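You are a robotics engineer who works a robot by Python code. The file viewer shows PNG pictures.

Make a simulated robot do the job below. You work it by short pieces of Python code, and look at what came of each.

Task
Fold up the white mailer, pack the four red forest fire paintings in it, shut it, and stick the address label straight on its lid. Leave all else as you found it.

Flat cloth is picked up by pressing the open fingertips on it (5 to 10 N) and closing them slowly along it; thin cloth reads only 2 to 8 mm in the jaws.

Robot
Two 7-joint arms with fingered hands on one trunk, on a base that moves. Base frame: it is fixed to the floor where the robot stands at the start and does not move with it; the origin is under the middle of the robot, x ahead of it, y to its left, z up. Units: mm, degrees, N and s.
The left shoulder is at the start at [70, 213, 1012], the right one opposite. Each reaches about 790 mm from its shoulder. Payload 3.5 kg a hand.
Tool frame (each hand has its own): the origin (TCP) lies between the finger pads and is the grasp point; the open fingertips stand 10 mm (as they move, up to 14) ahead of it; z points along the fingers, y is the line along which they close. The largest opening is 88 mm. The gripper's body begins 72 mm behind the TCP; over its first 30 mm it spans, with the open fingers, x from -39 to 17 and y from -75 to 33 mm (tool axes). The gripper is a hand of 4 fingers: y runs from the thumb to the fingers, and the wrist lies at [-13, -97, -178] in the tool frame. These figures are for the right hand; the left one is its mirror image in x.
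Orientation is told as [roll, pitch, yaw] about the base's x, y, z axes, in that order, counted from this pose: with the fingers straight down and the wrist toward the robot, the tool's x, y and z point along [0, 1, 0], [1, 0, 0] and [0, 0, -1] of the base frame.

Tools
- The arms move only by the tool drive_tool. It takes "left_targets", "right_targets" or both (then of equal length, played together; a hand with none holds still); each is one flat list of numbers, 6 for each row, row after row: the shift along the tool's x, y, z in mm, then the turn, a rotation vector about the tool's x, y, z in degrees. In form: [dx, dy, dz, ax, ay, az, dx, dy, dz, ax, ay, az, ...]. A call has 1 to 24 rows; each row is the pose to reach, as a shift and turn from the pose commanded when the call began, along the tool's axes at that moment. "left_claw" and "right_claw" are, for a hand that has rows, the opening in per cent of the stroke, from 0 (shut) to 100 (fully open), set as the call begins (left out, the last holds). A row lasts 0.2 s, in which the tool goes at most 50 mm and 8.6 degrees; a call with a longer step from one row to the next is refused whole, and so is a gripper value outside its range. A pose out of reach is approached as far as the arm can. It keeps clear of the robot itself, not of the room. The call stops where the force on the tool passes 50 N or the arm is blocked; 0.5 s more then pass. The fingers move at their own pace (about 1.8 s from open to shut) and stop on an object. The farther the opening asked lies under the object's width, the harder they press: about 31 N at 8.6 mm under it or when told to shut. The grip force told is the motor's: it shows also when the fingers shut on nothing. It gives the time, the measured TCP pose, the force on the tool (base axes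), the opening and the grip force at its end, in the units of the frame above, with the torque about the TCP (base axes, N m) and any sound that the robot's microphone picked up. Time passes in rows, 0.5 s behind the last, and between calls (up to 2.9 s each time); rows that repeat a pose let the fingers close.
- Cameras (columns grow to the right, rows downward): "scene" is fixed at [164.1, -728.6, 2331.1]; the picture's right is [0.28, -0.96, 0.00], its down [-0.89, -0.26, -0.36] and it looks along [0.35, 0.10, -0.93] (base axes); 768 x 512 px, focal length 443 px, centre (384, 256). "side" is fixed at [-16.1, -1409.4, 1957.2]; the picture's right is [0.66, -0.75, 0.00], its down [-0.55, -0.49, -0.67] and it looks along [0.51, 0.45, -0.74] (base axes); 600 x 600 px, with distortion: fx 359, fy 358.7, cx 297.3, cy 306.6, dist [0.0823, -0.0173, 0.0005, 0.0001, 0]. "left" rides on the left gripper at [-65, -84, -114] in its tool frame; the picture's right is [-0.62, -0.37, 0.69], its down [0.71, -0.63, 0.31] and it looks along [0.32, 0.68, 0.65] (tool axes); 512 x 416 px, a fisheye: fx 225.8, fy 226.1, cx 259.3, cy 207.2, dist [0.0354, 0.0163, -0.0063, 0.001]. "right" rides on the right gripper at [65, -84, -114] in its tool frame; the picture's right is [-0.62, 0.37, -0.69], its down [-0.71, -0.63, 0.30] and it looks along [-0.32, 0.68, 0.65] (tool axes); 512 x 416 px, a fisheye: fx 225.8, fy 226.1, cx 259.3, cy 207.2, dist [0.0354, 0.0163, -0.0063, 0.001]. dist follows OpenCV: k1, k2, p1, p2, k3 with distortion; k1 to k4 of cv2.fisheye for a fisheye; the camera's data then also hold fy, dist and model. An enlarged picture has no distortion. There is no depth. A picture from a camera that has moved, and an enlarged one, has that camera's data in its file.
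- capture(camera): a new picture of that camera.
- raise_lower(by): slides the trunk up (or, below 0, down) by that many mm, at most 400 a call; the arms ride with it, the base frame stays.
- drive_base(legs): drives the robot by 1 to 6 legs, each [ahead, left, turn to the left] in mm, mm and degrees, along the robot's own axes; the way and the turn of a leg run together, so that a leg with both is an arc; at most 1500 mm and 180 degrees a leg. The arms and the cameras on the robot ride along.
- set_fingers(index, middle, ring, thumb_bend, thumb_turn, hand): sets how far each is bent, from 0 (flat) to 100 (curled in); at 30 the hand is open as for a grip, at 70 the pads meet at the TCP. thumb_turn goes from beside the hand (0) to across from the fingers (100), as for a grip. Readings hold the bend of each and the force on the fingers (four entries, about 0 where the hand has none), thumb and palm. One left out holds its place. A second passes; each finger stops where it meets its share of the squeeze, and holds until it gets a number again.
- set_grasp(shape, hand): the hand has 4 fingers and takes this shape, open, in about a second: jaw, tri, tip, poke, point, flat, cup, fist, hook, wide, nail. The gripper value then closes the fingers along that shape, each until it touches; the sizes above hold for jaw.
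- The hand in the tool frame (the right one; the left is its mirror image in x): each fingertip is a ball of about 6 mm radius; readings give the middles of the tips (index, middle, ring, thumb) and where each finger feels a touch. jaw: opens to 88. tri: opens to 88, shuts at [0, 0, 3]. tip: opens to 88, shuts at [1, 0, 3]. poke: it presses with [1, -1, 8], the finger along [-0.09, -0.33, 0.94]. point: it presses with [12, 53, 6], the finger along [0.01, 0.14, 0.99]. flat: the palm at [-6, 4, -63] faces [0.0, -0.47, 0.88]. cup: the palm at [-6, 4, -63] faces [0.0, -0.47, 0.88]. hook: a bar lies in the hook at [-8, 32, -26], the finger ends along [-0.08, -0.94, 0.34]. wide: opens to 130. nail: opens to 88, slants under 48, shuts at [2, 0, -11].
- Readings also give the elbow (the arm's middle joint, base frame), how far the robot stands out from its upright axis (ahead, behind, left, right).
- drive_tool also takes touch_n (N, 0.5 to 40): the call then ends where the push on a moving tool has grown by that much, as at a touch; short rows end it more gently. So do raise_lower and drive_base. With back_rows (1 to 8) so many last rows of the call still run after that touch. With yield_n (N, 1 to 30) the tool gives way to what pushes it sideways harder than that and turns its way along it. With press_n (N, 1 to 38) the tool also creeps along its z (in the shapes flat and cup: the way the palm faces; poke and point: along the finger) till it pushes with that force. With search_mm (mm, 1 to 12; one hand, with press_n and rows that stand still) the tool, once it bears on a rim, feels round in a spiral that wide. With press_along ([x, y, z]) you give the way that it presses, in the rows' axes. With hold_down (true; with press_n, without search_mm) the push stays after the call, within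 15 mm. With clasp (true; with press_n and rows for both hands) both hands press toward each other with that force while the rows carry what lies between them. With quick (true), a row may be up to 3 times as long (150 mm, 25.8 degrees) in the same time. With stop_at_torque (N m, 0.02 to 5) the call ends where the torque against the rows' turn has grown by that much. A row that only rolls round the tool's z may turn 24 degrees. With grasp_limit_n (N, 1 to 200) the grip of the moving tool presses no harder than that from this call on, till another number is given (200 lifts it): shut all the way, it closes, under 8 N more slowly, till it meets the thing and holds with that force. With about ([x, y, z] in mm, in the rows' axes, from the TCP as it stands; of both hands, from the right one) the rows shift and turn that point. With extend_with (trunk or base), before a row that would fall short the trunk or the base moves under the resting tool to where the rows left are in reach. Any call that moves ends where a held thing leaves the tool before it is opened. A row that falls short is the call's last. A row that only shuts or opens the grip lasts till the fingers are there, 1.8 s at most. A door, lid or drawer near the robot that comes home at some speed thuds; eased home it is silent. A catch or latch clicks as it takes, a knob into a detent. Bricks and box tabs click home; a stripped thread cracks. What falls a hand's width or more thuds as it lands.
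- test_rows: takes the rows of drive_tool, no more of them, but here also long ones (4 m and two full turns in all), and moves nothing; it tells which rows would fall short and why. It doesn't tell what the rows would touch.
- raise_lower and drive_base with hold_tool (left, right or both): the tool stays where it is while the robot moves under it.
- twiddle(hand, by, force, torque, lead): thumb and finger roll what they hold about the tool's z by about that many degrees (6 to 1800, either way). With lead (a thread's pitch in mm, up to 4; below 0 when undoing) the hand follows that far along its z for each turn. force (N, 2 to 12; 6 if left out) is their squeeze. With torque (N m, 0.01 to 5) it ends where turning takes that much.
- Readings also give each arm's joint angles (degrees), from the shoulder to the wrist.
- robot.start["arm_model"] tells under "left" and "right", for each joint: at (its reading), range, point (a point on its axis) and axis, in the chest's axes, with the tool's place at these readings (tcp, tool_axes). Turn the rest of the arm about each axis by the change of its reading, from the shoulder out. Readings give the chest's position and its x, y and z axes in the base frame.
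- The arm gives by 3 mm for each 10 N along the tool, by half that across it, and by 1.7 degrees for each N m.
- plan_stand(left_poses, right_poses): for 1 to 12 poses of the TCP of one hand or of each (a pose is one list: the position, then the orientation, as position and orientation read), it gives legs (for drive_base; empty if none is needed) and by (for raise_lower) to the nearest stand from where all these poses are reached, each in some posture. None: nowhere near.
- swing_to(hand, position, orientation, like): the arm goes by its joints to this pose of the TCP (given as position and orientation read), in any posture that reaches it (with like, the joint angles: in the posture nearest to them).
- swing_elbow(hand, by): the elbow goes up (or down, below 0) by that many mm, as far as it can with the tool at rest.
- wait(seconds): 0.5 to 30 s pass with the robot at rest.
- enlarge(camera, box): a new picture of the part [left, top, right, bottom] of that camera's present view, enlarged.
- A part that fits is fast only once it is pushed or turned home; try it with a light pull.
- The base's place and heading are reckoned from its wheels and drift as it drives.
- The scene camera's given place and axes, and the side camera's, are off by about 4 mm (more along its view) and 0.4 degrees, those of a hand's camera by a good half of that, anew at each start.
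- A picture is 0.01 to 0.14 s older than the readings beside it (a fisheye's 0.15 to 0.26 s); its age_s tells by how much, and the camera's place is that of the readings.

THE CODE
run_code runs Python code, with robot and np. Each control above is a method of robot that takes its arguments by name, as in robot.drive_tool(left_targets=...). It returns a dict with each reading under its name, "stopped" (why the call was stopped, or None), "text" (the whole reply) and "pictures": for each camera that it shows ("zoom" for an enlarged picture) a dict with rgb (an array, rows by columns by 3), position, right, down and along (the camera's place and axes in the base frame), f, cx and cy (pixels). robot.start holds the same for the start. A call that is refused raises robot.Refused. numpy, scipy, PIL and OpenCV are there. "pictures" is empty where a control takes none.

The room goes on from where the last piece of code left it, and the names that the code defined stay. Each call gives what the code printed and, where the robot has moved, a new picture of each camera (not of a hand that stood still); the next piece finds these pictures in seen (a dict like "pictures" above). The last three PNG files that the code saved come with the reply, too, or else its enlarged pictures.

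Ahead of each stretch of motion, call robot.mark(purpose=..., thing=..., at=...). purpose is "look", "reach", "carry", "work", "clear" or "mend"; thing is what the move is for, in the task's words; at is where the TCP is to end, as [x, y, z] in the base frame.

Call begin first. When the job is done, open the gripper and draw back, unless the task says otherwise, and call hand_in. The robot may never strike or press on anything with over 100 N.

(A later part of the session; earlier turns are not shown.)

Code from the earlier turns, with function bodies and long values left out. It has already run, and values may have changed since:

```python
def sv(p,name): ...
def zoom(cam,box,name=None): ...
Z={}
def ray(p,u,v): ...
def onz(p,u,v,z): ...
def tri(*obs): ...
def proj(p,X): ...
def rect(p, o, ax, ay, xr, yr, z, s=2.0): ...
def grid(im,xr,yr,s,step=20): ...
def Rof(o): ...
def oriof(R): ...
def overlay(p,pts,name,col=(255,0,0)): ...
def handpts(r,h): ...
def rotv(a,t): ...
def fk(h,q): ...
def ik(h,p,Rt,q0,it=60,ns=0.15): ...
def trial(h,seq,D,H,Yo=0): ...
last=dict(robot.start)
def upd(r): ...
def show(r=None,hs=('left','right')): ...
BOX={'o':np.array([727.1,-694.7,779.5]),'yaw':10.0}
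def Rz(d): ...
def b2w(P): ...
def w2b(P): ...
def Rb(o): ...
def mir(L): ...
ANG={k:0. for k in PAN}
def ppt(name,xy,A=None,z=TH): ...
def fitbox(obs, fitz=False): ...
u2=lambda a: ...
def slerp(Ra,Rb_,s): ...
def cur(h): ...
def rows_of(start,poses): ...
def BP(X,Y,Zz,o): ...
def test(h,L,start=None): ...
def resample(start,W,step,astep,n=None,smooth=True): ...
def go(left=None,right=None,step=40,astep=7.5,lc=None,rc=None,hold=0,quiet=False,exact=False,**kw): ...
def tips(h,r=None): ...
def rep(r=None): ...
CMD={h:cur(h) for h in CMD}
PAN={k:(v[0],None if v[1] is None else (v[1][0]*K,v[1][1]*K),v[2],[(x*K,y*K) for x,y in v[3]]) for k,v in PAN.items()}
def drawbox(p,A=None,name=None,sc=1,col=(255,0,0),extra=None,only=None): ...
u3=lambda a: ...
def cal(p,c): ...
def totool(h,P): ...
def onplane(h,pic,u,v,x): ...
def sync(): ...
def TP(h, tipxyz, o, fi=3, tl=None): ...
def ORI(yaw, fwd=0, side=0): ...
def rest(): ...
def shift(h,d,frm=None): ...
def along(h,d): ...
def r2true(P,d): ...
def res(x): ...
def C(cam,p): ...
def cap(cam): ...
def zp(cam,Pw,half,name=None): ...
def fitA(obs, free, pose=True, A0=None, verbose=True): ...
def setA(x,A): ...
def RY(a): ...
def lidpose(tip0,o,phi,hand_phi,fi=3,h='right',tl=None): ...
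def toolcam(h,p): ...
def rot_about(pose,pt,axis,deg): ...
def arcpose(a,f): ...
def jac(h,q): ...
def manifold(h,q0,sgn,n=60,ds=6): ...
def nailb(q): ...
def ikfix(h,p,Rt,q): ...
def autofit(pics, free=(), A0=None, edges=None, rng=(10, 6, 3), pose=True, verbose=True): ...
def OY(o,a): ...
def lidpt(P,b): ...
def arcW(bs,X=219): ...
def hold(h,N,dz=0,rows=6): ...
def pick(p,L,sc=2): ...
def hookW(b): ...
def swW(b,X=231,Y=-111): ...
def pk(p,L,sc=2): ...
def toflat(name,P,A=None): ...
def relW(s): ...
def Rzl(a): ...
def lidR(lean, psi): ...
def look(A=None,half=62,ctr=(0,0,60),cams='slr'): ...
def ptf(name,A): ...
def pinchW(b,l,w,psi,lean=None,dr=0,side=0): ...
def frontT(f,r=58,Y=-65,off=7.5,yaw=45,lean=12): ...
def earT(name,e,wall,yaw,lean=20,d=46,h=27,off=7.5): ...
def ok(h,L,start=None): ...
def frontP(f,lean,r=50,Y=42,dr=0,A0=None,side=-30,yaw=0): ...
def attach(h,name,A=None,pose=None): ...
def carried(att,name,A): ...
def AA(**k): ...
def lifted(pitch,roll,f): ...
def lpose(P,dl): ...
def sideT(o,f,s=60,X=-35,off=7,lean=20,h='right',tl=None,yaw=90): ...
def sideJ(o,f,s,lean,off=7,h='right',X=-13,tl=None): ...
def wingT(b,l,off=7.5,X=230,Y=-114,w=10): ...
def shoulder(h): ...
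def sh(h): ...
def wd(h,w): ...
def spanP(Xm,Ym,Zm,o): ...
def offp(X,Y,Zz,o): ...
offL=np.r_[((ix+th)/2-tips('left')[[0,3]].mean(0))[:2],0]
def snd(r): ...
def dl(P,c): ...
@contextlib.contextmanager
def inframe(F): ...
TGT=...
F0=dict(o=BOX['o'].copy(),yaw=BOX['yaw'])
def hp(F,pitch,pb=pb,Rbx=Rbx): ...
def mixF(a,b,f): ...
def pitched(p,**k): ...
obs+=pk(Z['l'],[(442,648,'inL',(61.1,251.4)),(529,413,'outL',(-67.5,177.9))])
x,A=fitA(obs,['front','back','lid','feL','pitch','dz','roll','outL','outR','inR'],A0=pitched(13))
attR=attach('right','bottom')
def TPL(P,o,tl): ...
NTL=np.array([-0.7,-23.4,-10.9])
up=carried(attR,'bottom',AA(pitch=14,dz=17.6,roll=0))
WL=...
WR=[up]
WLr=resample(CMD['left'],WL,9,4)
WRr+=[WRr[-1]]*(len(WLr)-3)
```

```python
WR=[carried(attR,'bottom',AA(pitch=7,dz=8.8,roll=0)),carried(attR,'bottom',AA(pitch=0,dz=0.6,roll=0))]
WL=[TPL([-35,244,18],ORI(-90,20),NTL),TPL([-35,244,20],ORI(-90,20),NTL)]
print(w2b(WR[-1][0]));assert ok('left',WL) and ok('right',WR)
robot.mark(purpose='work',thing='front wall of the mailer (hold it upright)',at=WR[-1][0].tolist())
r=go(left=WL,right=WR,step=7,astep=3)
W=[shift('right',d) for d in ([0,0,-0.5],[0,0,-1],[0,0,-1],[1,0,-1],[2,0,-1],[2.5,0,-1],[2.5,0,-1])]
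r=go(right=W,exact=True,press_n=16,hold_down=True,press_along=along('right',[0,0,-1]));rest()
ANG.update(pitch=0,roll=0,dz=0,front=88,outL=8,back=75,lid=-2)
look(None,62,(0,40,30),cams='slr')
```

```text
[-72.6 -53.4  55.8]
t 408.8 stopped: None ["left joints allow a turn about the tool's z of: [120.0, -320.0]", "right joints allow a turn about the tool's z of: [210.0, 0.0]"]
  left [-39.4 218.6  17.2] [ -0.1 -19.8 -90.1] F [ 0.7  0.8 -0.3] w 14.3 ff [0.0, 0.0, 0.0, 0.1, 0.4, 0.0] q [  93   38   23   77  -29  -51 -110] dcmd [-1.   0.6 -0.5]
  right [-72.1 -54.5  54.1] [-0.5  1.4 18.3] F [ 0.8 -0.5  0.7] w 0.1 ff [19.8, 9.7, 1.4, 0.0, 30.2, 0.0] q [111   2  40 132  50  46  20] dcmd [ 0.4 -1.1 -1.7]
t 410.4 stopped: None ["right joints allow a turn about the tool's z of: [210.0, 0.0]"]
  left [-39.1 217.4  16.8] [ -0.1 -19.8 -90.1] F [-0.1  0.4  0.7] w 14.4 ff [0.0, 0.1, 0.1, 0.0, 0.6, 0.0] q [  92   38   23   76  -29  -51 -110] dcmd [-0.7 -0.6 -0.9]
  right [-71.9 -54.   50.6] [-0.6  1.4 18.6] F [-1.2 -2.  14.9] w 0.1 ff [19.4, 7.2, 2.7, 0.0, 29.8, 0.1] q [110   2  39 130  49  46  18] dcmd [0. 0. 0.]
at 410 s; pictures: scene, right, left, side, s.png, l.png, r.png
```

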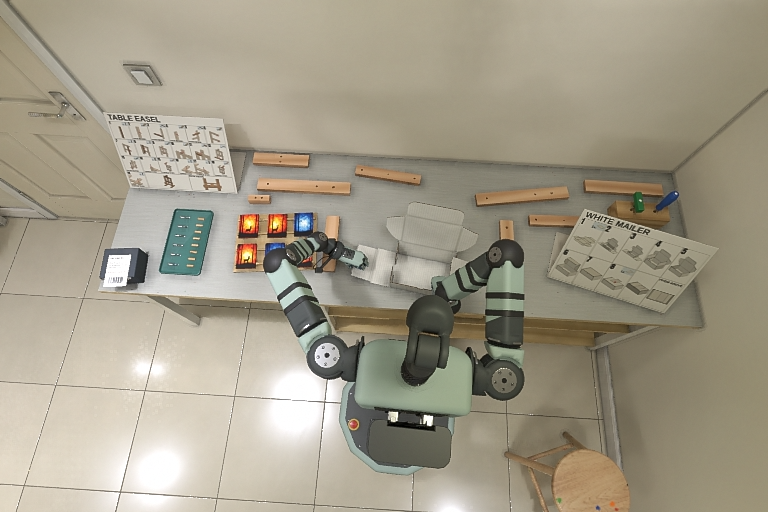

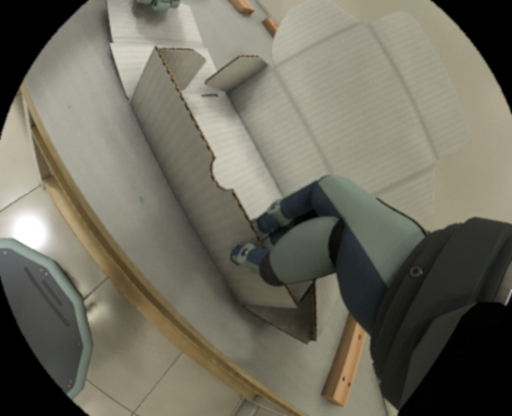

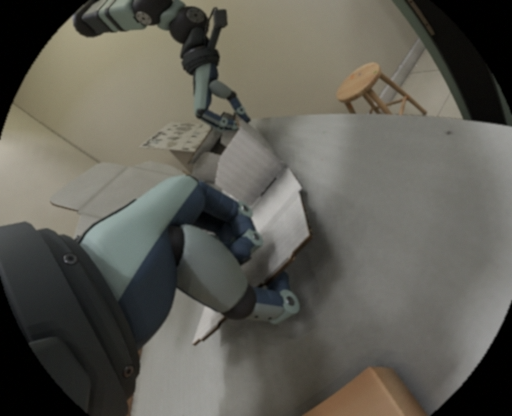

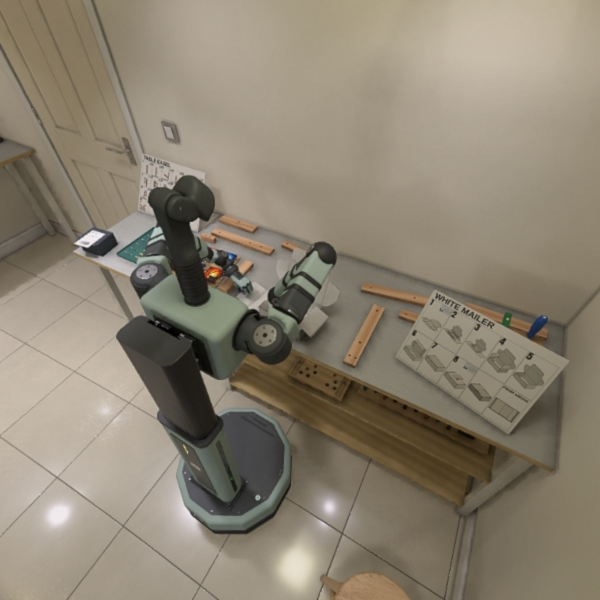

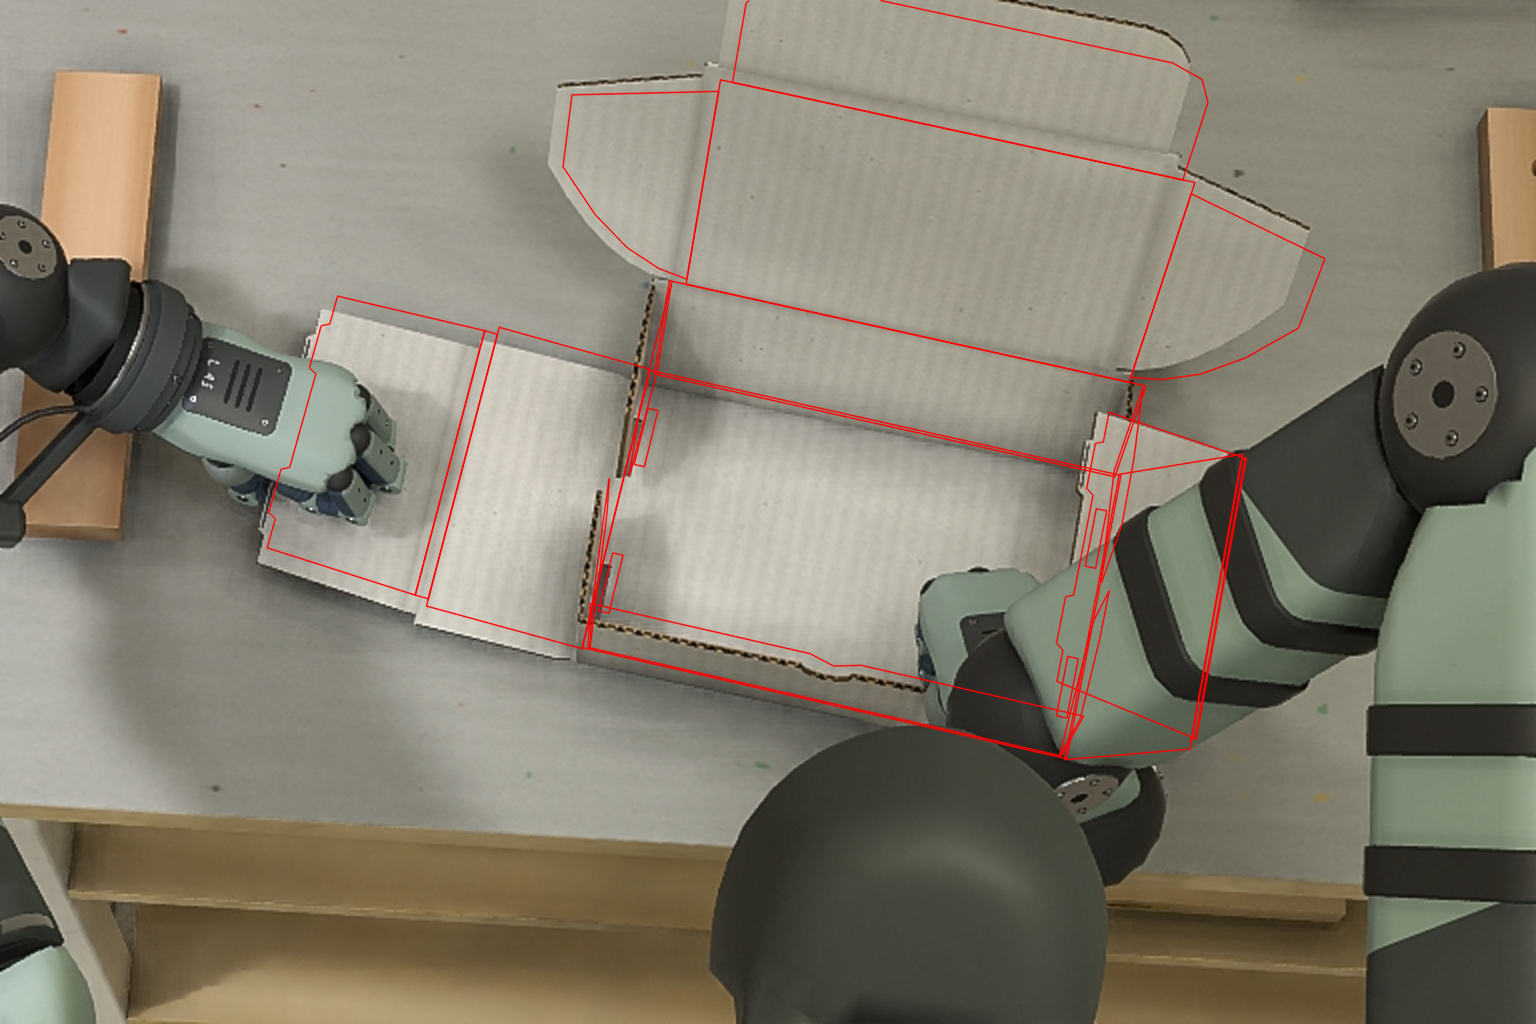

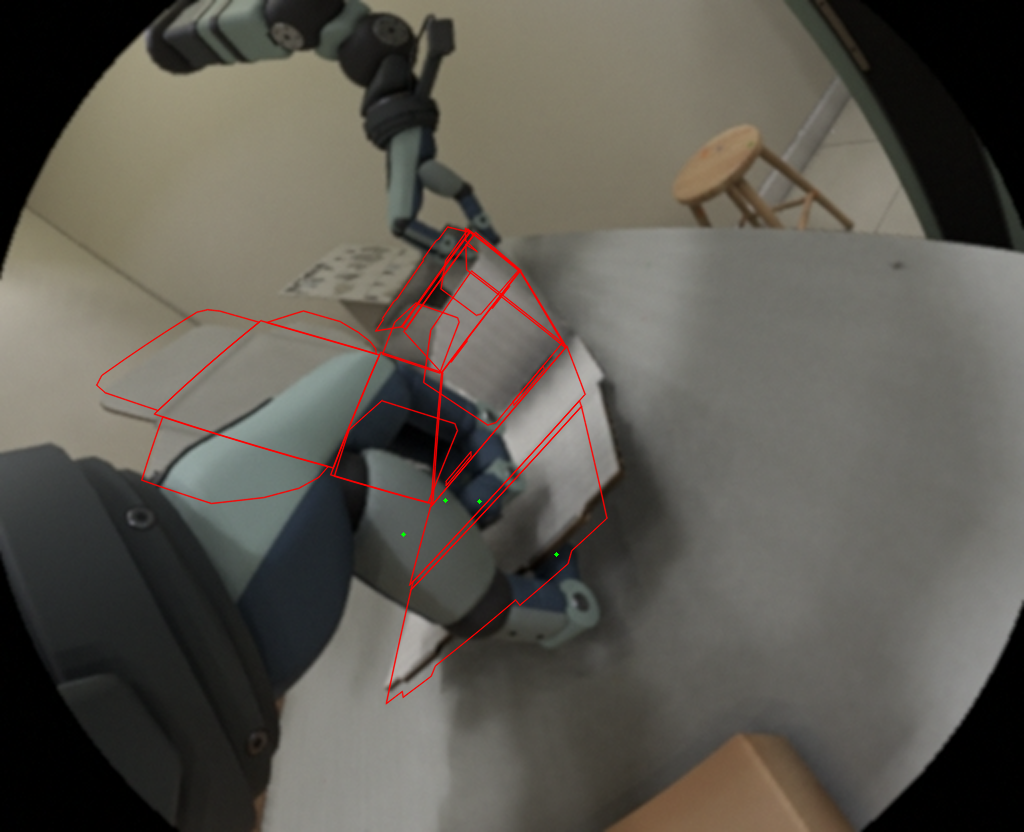

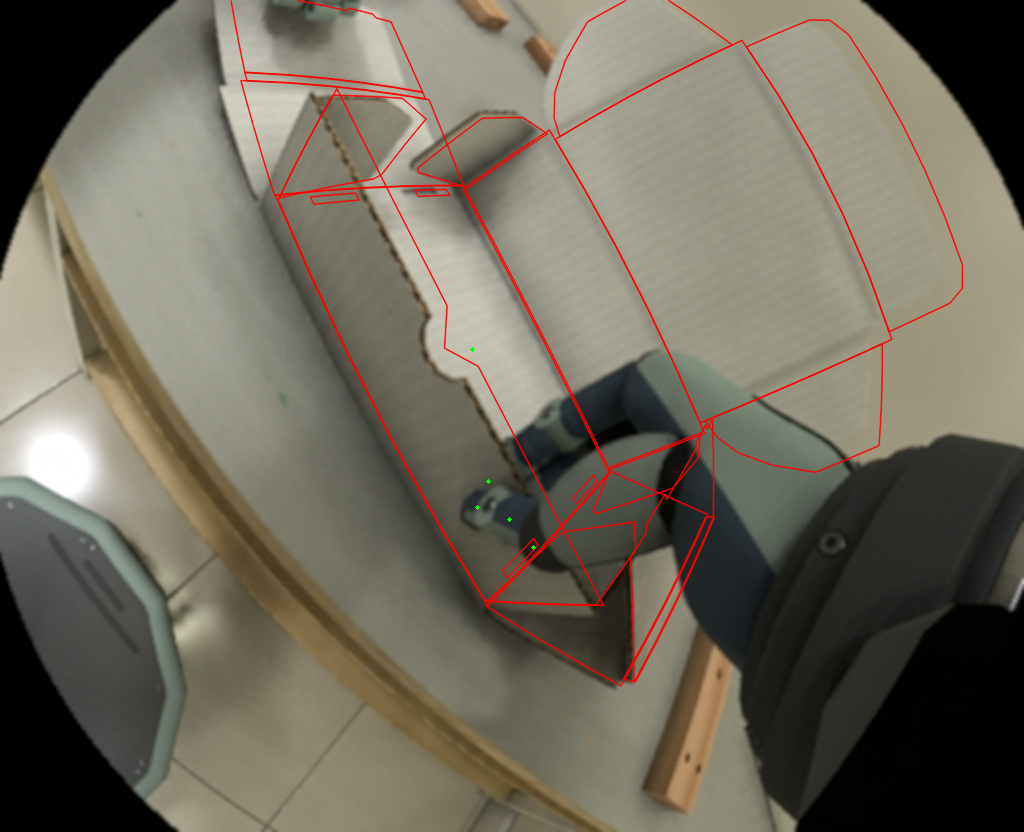

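```python
obs=pk(Z['s'],[(632,448,'bottom',(35.2,102)),(415,623,'outL',(-67.5,177.9)),(485,340,'outL',(67.5,177.9)),(322,309,'inL',(61.1,251.4)),(258,561,'inL',(-61.1,251.4)),(582,621,'front',(-135.5,105)),(653,278,'back',(135.5,105)),(558,87,'wingL',(238,157.2)),(1309,228,'wingR',(238,-157.2)),(1180,155,'lid',(265.7,-97.6)),(705,64,'lid',(265.7,97.6)),(600,490,'feL',(-117.3,167.6)),(1133,372,'back',(135.5,-105)),(827,678,'front',(-125.2,0)),(1097,411,'inR',(61.1,-251.4)),(571,660,'outL',(-67.5,107.5))])
x,A=fitA(obs,['front','back','lid','feL','outL','inL','inR'])
setA(x,A);rep();print(toflat('inL',tips('left')[3]+offL),tips('left')[3]+offL,toflat('front',tips('right')))
drawbox(Z['l'],ANG,'l.png',2,extra=handpts(last,'left'));drawbox(Z['r'],ANG,'r.png',2);
```

```text
pose [ 710.7 -744.2    3.7] angles {'front': 86.2, 'back': 69.2, 'lid': 0.5, 'feL': 85.3, 'outL': 8.2, 'inL': 5.9, 'inR': 75.7} 
res [-0.1 -0.3  0.9 -0.5 -1.2  0.3  0.1 -0.5  0.1  0.8 -0.6 -0.1  0.8  0.1 -0.4 -0.7  0.2  0.9 -0.2 -0.2  0.3 -0.  -0.1  1.1 -0.1 -0.1 -0.5 -0.6 -0.1 -0.2  1.1  0.3]
t 410.4 stopped: None ["right joints allow a turn about the tool's z of: [210.0, 0.0]"]
  left [-29.7 215.   16.8] [  0.2 -19.8 -91.7] F [-0.1  0.4  0.7] w 14.4 ff [0.0, 0.1, 0.1, 0.0, 0.6, 0.0] q [  92   38   23   76  -29  -51 -110] dcmd [0. 0. 0.]
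  right [-70.7 -54.9  52.1] [-0.5  1.7 17.1] F [-1.2 -1.9 14.9] w 0.1 ff [19.4, 7.2, 2.7, 0.0, 29.8, 0.1] q [110   2  39 130  49  46  18] dcmd [0. 0. 0.]
[[-25.6 241.6  -6.1]] [-25.6 240.8  19.1] [[-116.4  -49.4    3. ]
 [-115.7  -65.5    2.9]
 [-119.1  -78.3    3.4]
 [-116.6  -54.3   -6.8]]
at 410 s; pictures: l.png, r.png
```

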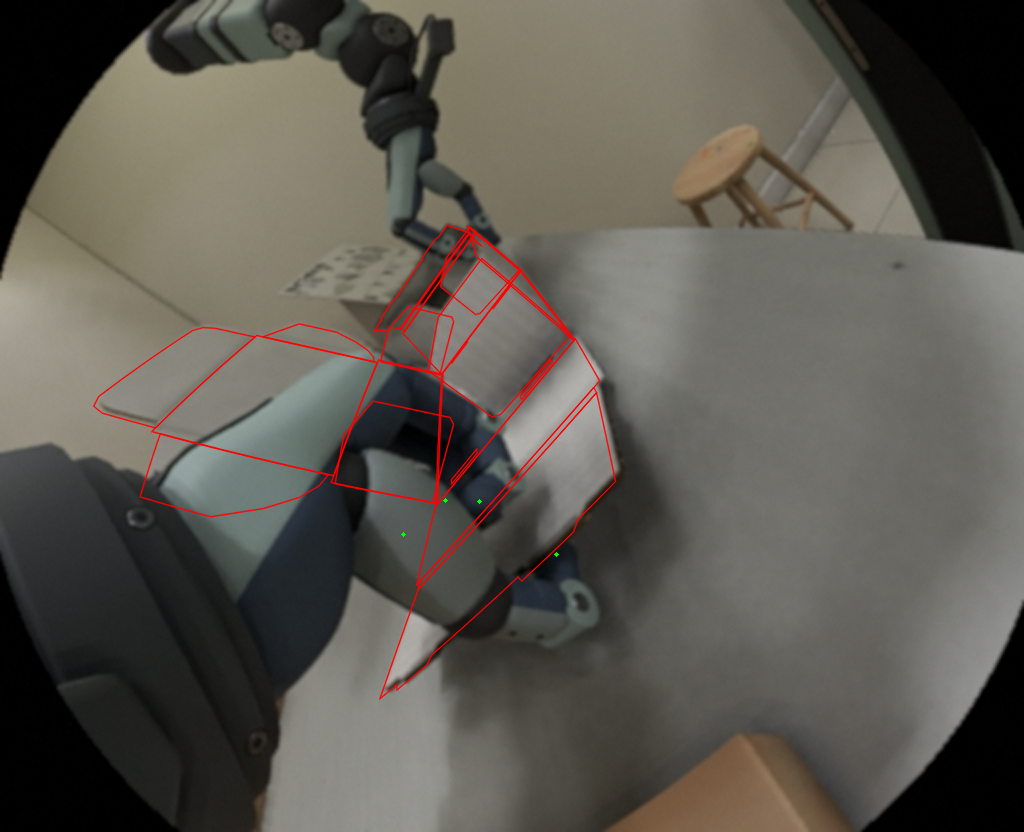

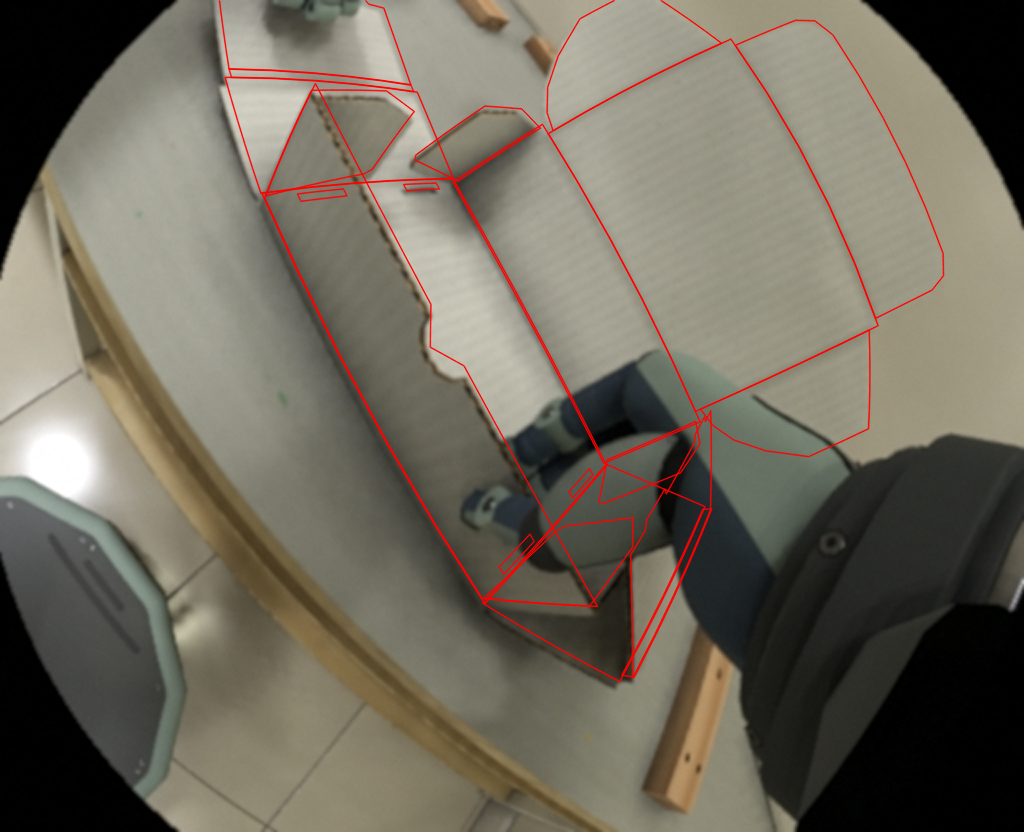

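```python
def oL(w): return w[0]-Rz(BOX['yaw'])@offL,w[1]
def sT(o,f,s,lean,X=-27,off=7): return oL(sideT(o,f,s,X=X,off=off,lean=lean,h='left',tl=NTL))
W=[sT(o,f,s,l) for o,f,s,l in [(12,14,59,20),(20,19,59,19),(30,21,58.5,18),(45,23,58,16),(60,24,57,14),(75,26,56,12),(91,32,56,10)]]
print([wd('left',w) for w in W]);assert ok('left',W)
robot.mark(purpose='work',thing='left side wall of the mailer',at=W[-1][0].tolist())
r=go(left=W,step=14)
print(tips('left')[3]+offL)
look(AA(outL=91,topL=16,inL=16,feL=90,beL=90),62,(0,40,50))
```

```text
[481, 466, 451, 431, 416, 408, 407]
t 414.0 stopped: None ["left joints allow a turn about the tool's z of: [110.0, -160.0]"]
  left [-31.3  55.3 121.1] [ -0.1 -10.1 -90. ] F [-0.2  1.6  0.3] w 14.8 ff [0.0, 0.0, 0.0, 0.0, 1.7, 0.0] q [117  22  28 105 -13 -24 -95] dcmd [-0.9  0.7 -0.2]
  right [-70.  -55.9  50.4] [-0.6  1.4 17.2] F [-2.4 -2.4 15.1] w 0.1 ff [18.6, 8.6, 2.7, 0.0, 31.0, 0.1] q [110   2  39 130  49  46  17] dcmd [ 0.7 -1.  -1.7]
[-28.3  82.  127.6]
at 414 s; pictures: scene, left, side, s.png, l.png, r.png
```

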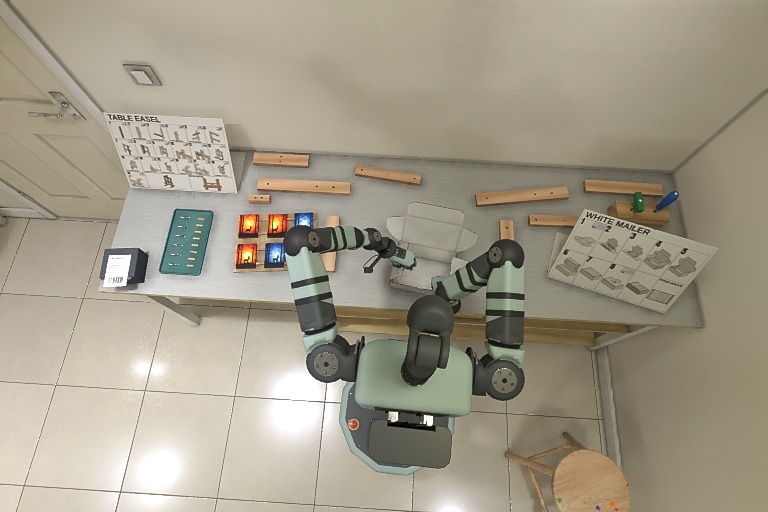

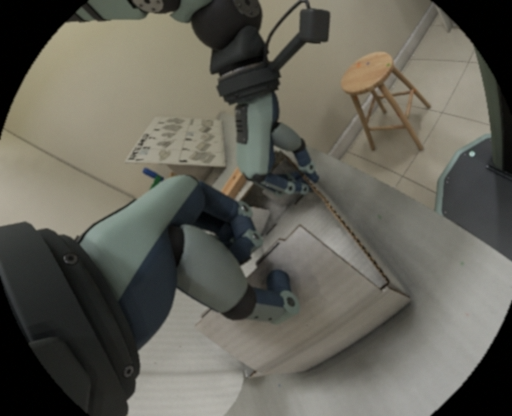

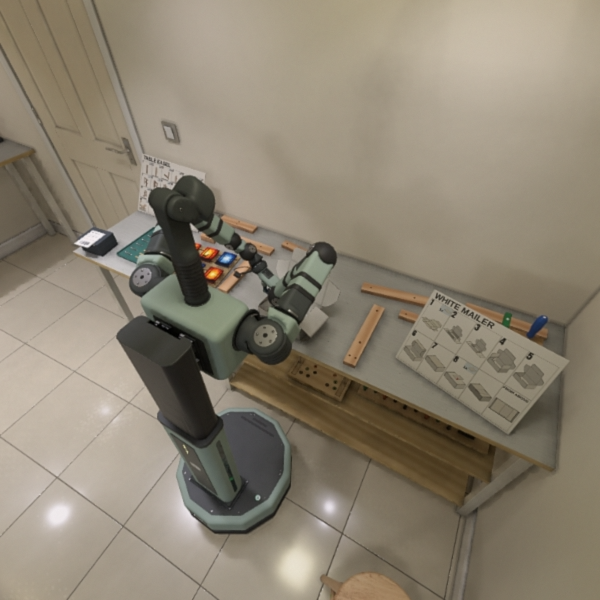

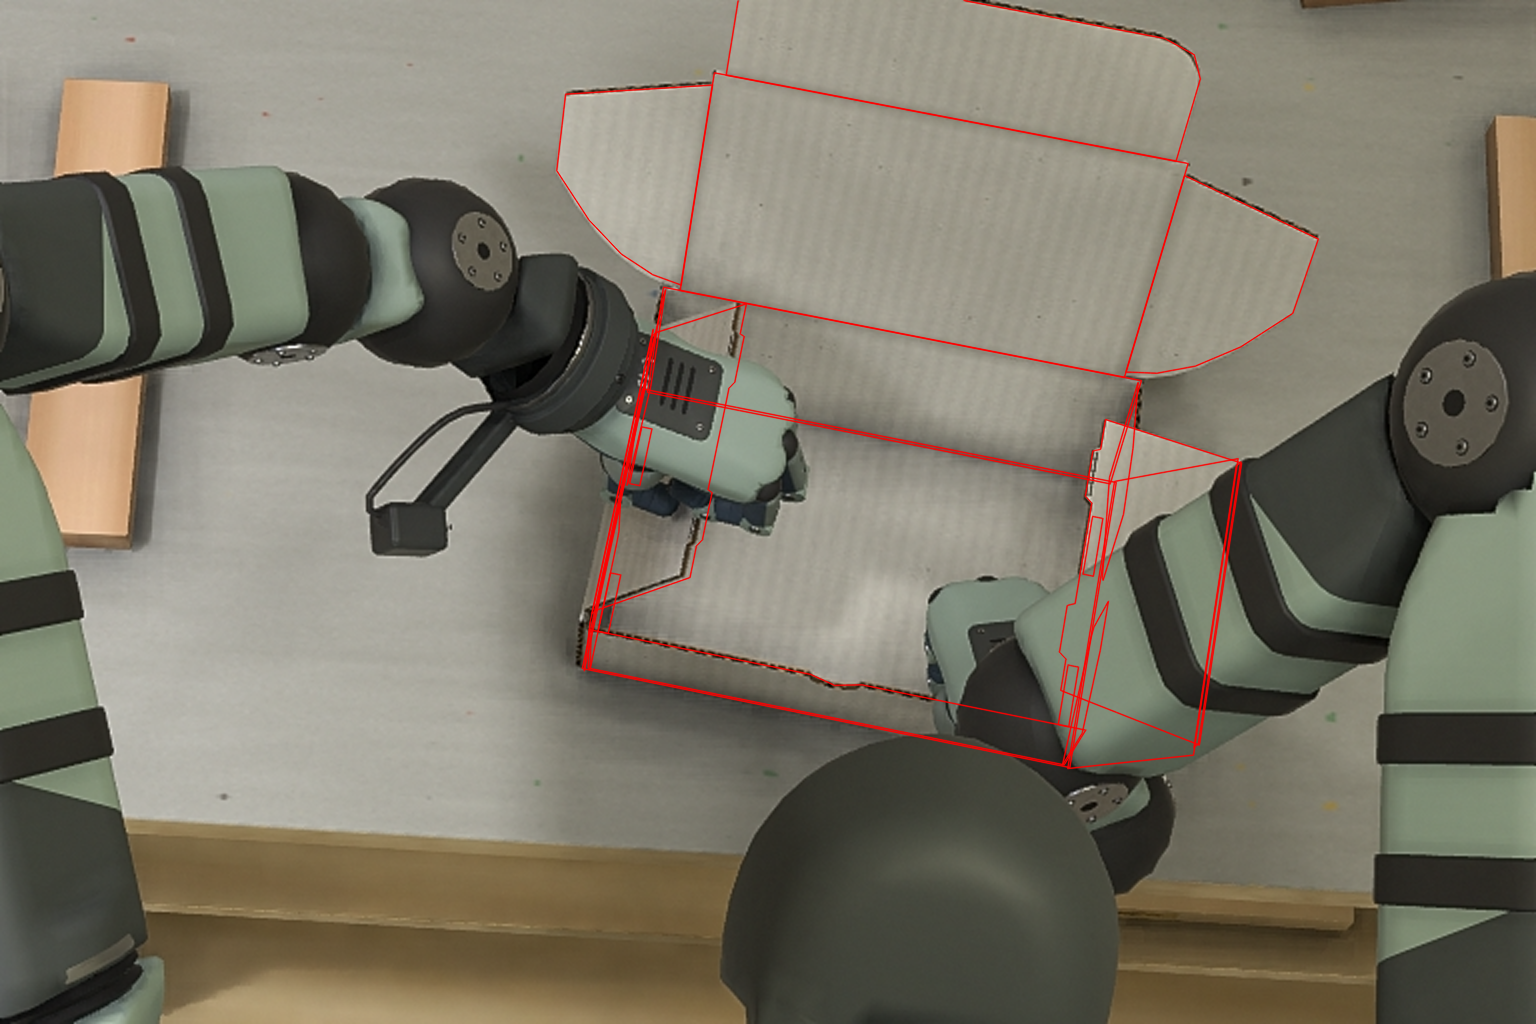

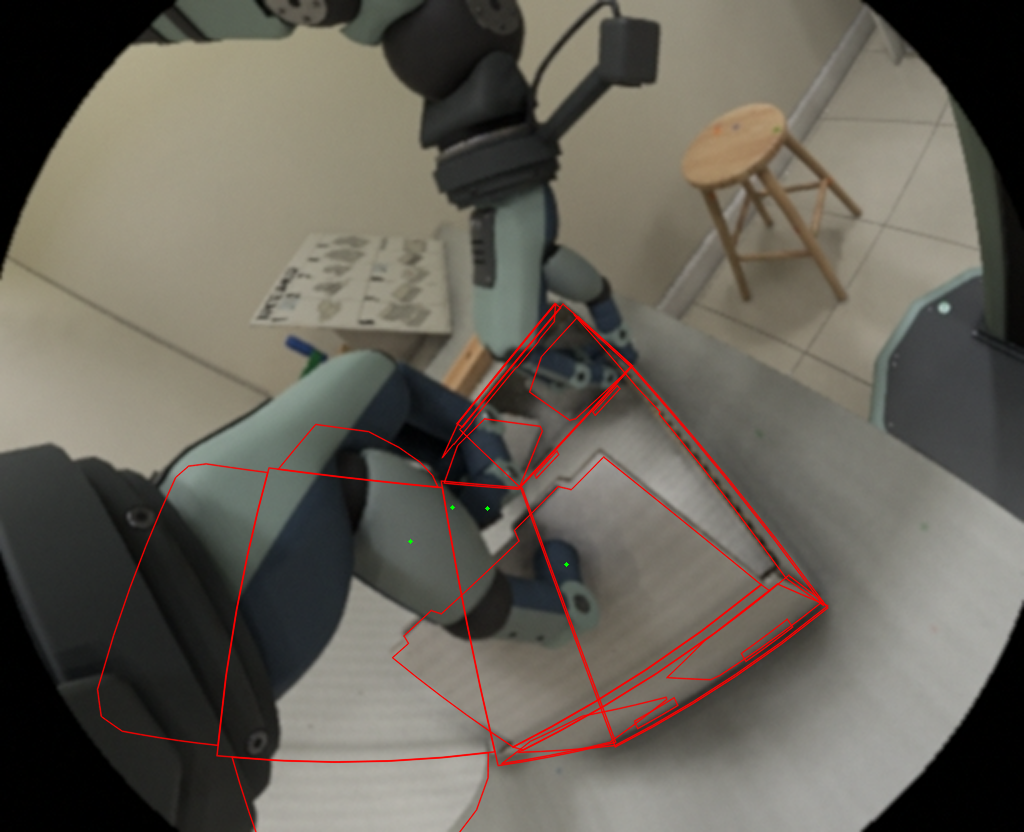

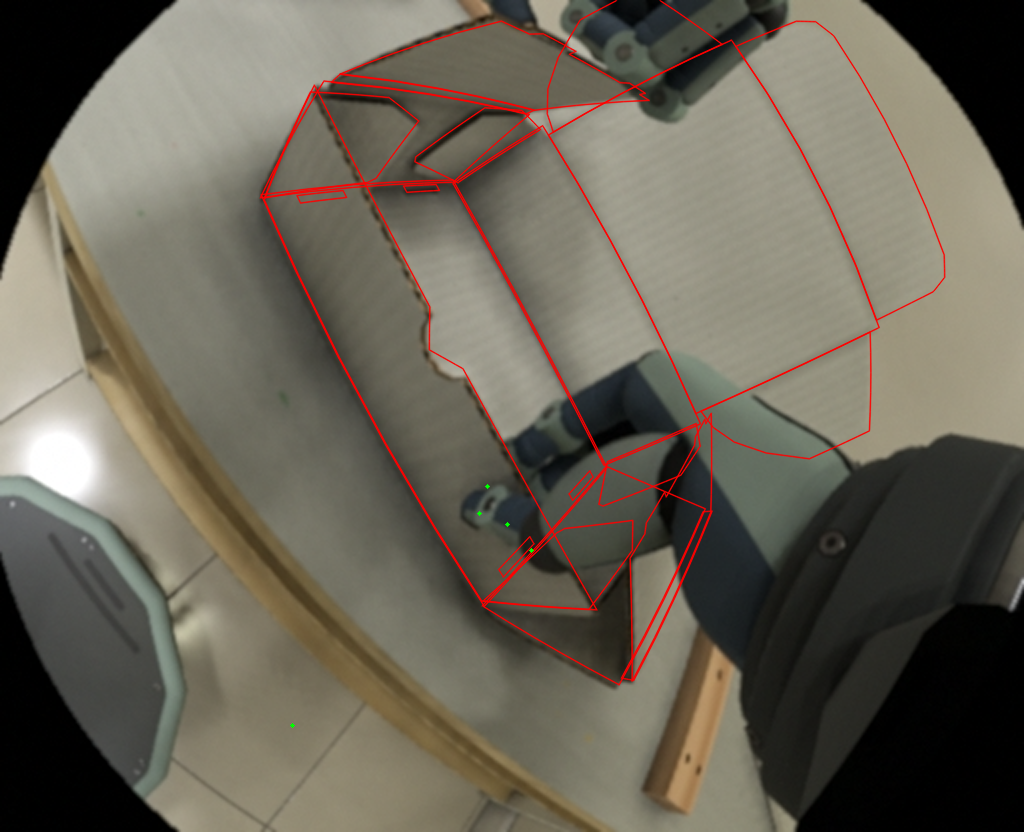

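```python
JTL=np.array([-5,49.5,2.5])
def wT(b,l,off=7.5,X=230,Y=114,w=10):
    A=AA(back=b,lid=l,wingL=w);ab=b+l;s1=np.clip((ab-47)/70,0,1);s2=np.clip((ab-72)/70,0,1)
    return TPL(ppt('wingL',[X,Y],A,-off)[0],ORI(-18-55*s2,-26*(1-s1),0),JTL)
W1=[sT(78,24,56,12),sT(62,20,58,14),sT(49,16,61,16),TPL([-26,208,124],ORI(-90,17),NTL),TPL([-15,222,150],ORI(-85,12),NTL),TPL([25,185,190],ORI(-65,2),JTL)]
W2=[TPL([70,168,202],ORI(-50,-6),JTL),TPL([130,140,208],ORI(-28,-14),JTL),wT(69,0,off=16,X=258),wT(69,0,off=14)]
W3=[wT(76,4),wT(85,10),wT(92,15),wT(92,28)]
print([wd('left',w) for w in W1+W2+W3]);print(ok('left',W1+W2+W3))
for w in W1[-2:]+W2+W3: print(w2b(w[0]+w[1]@JTL)+offL,w2b(w[0]+w[1]@[0,-50,1]),w2b(w[0]+w[1]@[24,50,0]))
print(ppt('wingL',[[258.8,97.6],[238,157.2]]),ppt('inL',[[0,255]],AA(outL=45,topL=8,inL=8)))
```

```text
[407, 416, 429, 433, 425, 403, 412, 454, 478, 467, 426, 388, 367, 366]
True
[-12.8 147.8 152. ] [-20.5 245.2 132.8] [ 11.9 150.1 154.6]
[ 25. 185. 190.] [-16.6 277.  188. ] [ 47.3 196.6 192.5]
[ 70. 168. 202.] [  6.2 246.6 213.9] [ 88.6 185.8 204.4]
[130. 140. 208.] [ 43.3 189.3 233.5] [140.5 164.8 210.3]
[148.4 116.7 174.3] [ 56.2 150.3 206.2] [154.5 143.6 176.5]
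[136.6 116.4 148.9] [ 44.3 149.9 180.8] [142.6 143.3 151.1]
[105.4 115.2 159.5] [ 15.6 159.1 184.6] [114.2 140.9 161.8]
[ 70.3 115.2 163.8] [-10.3 176.8 179.5] [ 83.9 137.9 166.2]
[ 42.3 115.2 161.4] [-27.8 189.2 169.4] [ 59.3 134.8 163.9]
[ 22.2 115.2 154. ] [-33.8 200.  155.5] [ 42.3 130.8 156.5]
[[133.3  97.6 180.9]
 [126.1 157.2 161.4]] [[  0.  194.5 118.3]]
at 414 s; pictures: scene, side
```

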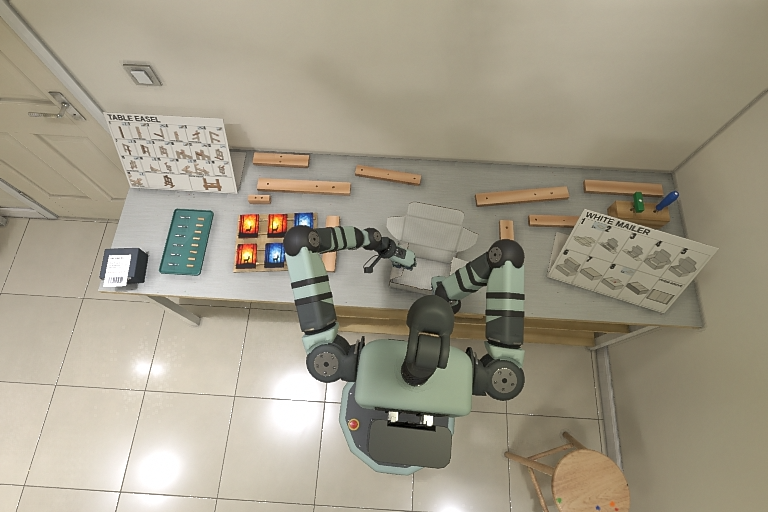

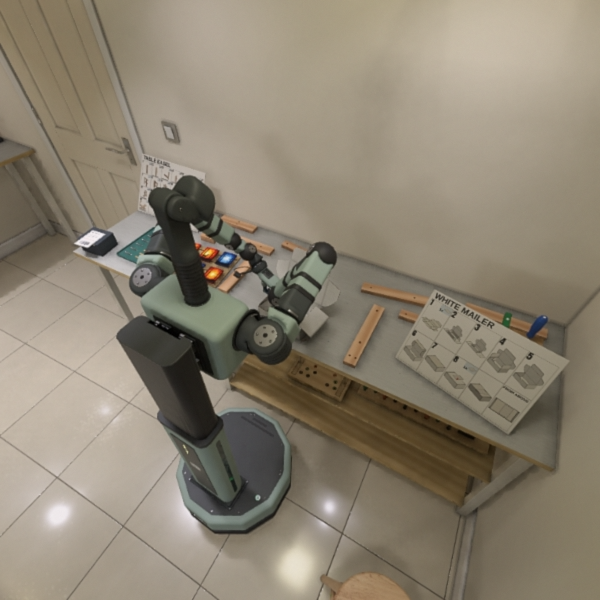

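```python
robot.mark(purpose='reach',thing='back wall of the mailer (by the left wing)',at=W2[-1][0].tolist())
r=go(left=W1,step=24)
assert not r['stopped']
r=upd(robot.set_grasp(shape='jaw',hand='left'))
r=go(left=W2,step=26)
print(tips('left')+offL)
look(AA(outL=44,topL=7,inL=7),62,(20,40,60),cams='sl')
```

```text
t 417.1 stopped: None ["left joints allow a turn about the tool's z of: [140.0, -300.0]"]
  left [  5.  231.5 192.3] [  0.   -2.2 -65.1] F [ 1.2 -0.5 -0.1] w 14.4 ff [0.0, 0.1, 0.1, 0.1, 0.1, 0.0] q [138  38  13 105  -4 -30 -87] dcmd [ 0.5 -0.2  1.6]
  right [-69.8 -55.9  50.2] [-0.6  1.4 17.2] F [-1.9 -2.1 16.9] w 0.1 ff [18.8, 8.5, 3.0, 0.0, 31.6, 0.1] q [110   2  39 130  48  46  17] dcmd [ 0.9 -1.  -1.9]
t 421.0 stopped: None ["left joints allow a turn about the tool's z of: [70.0, -70.0]"]
  left [ 90.9 135.  167. ] [ -0.1  17.7 -18.1] F [ 0.9  1.1 -0.2] w 87.0 ff [0.1, 0.1, 0.1, 0.0, 0.1, 0.1] q [125   6  28  86  23 -22 -29] dcmd [ 1.  -0.1  0.6]
  right [-69.5 -55.9  50.1] [-0.5  1.4 17.2] F [-0.9 -1.1 16.4] w 0.1 ff [18.7, 8.6, 3.0, 0.0, 31.1, 0.0] q [110   2  39 130  48  46  17] dcmd [ 1.2 -1.  -2. ]
[[135.4 116.4 148.9]
 [141.5 130.6 148.4]
 [147.8 142.7 151.6]
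 [ 49.3 149.6 180.6]]
at 421 s; pictures: scene, left, side, s.png, l.png
```

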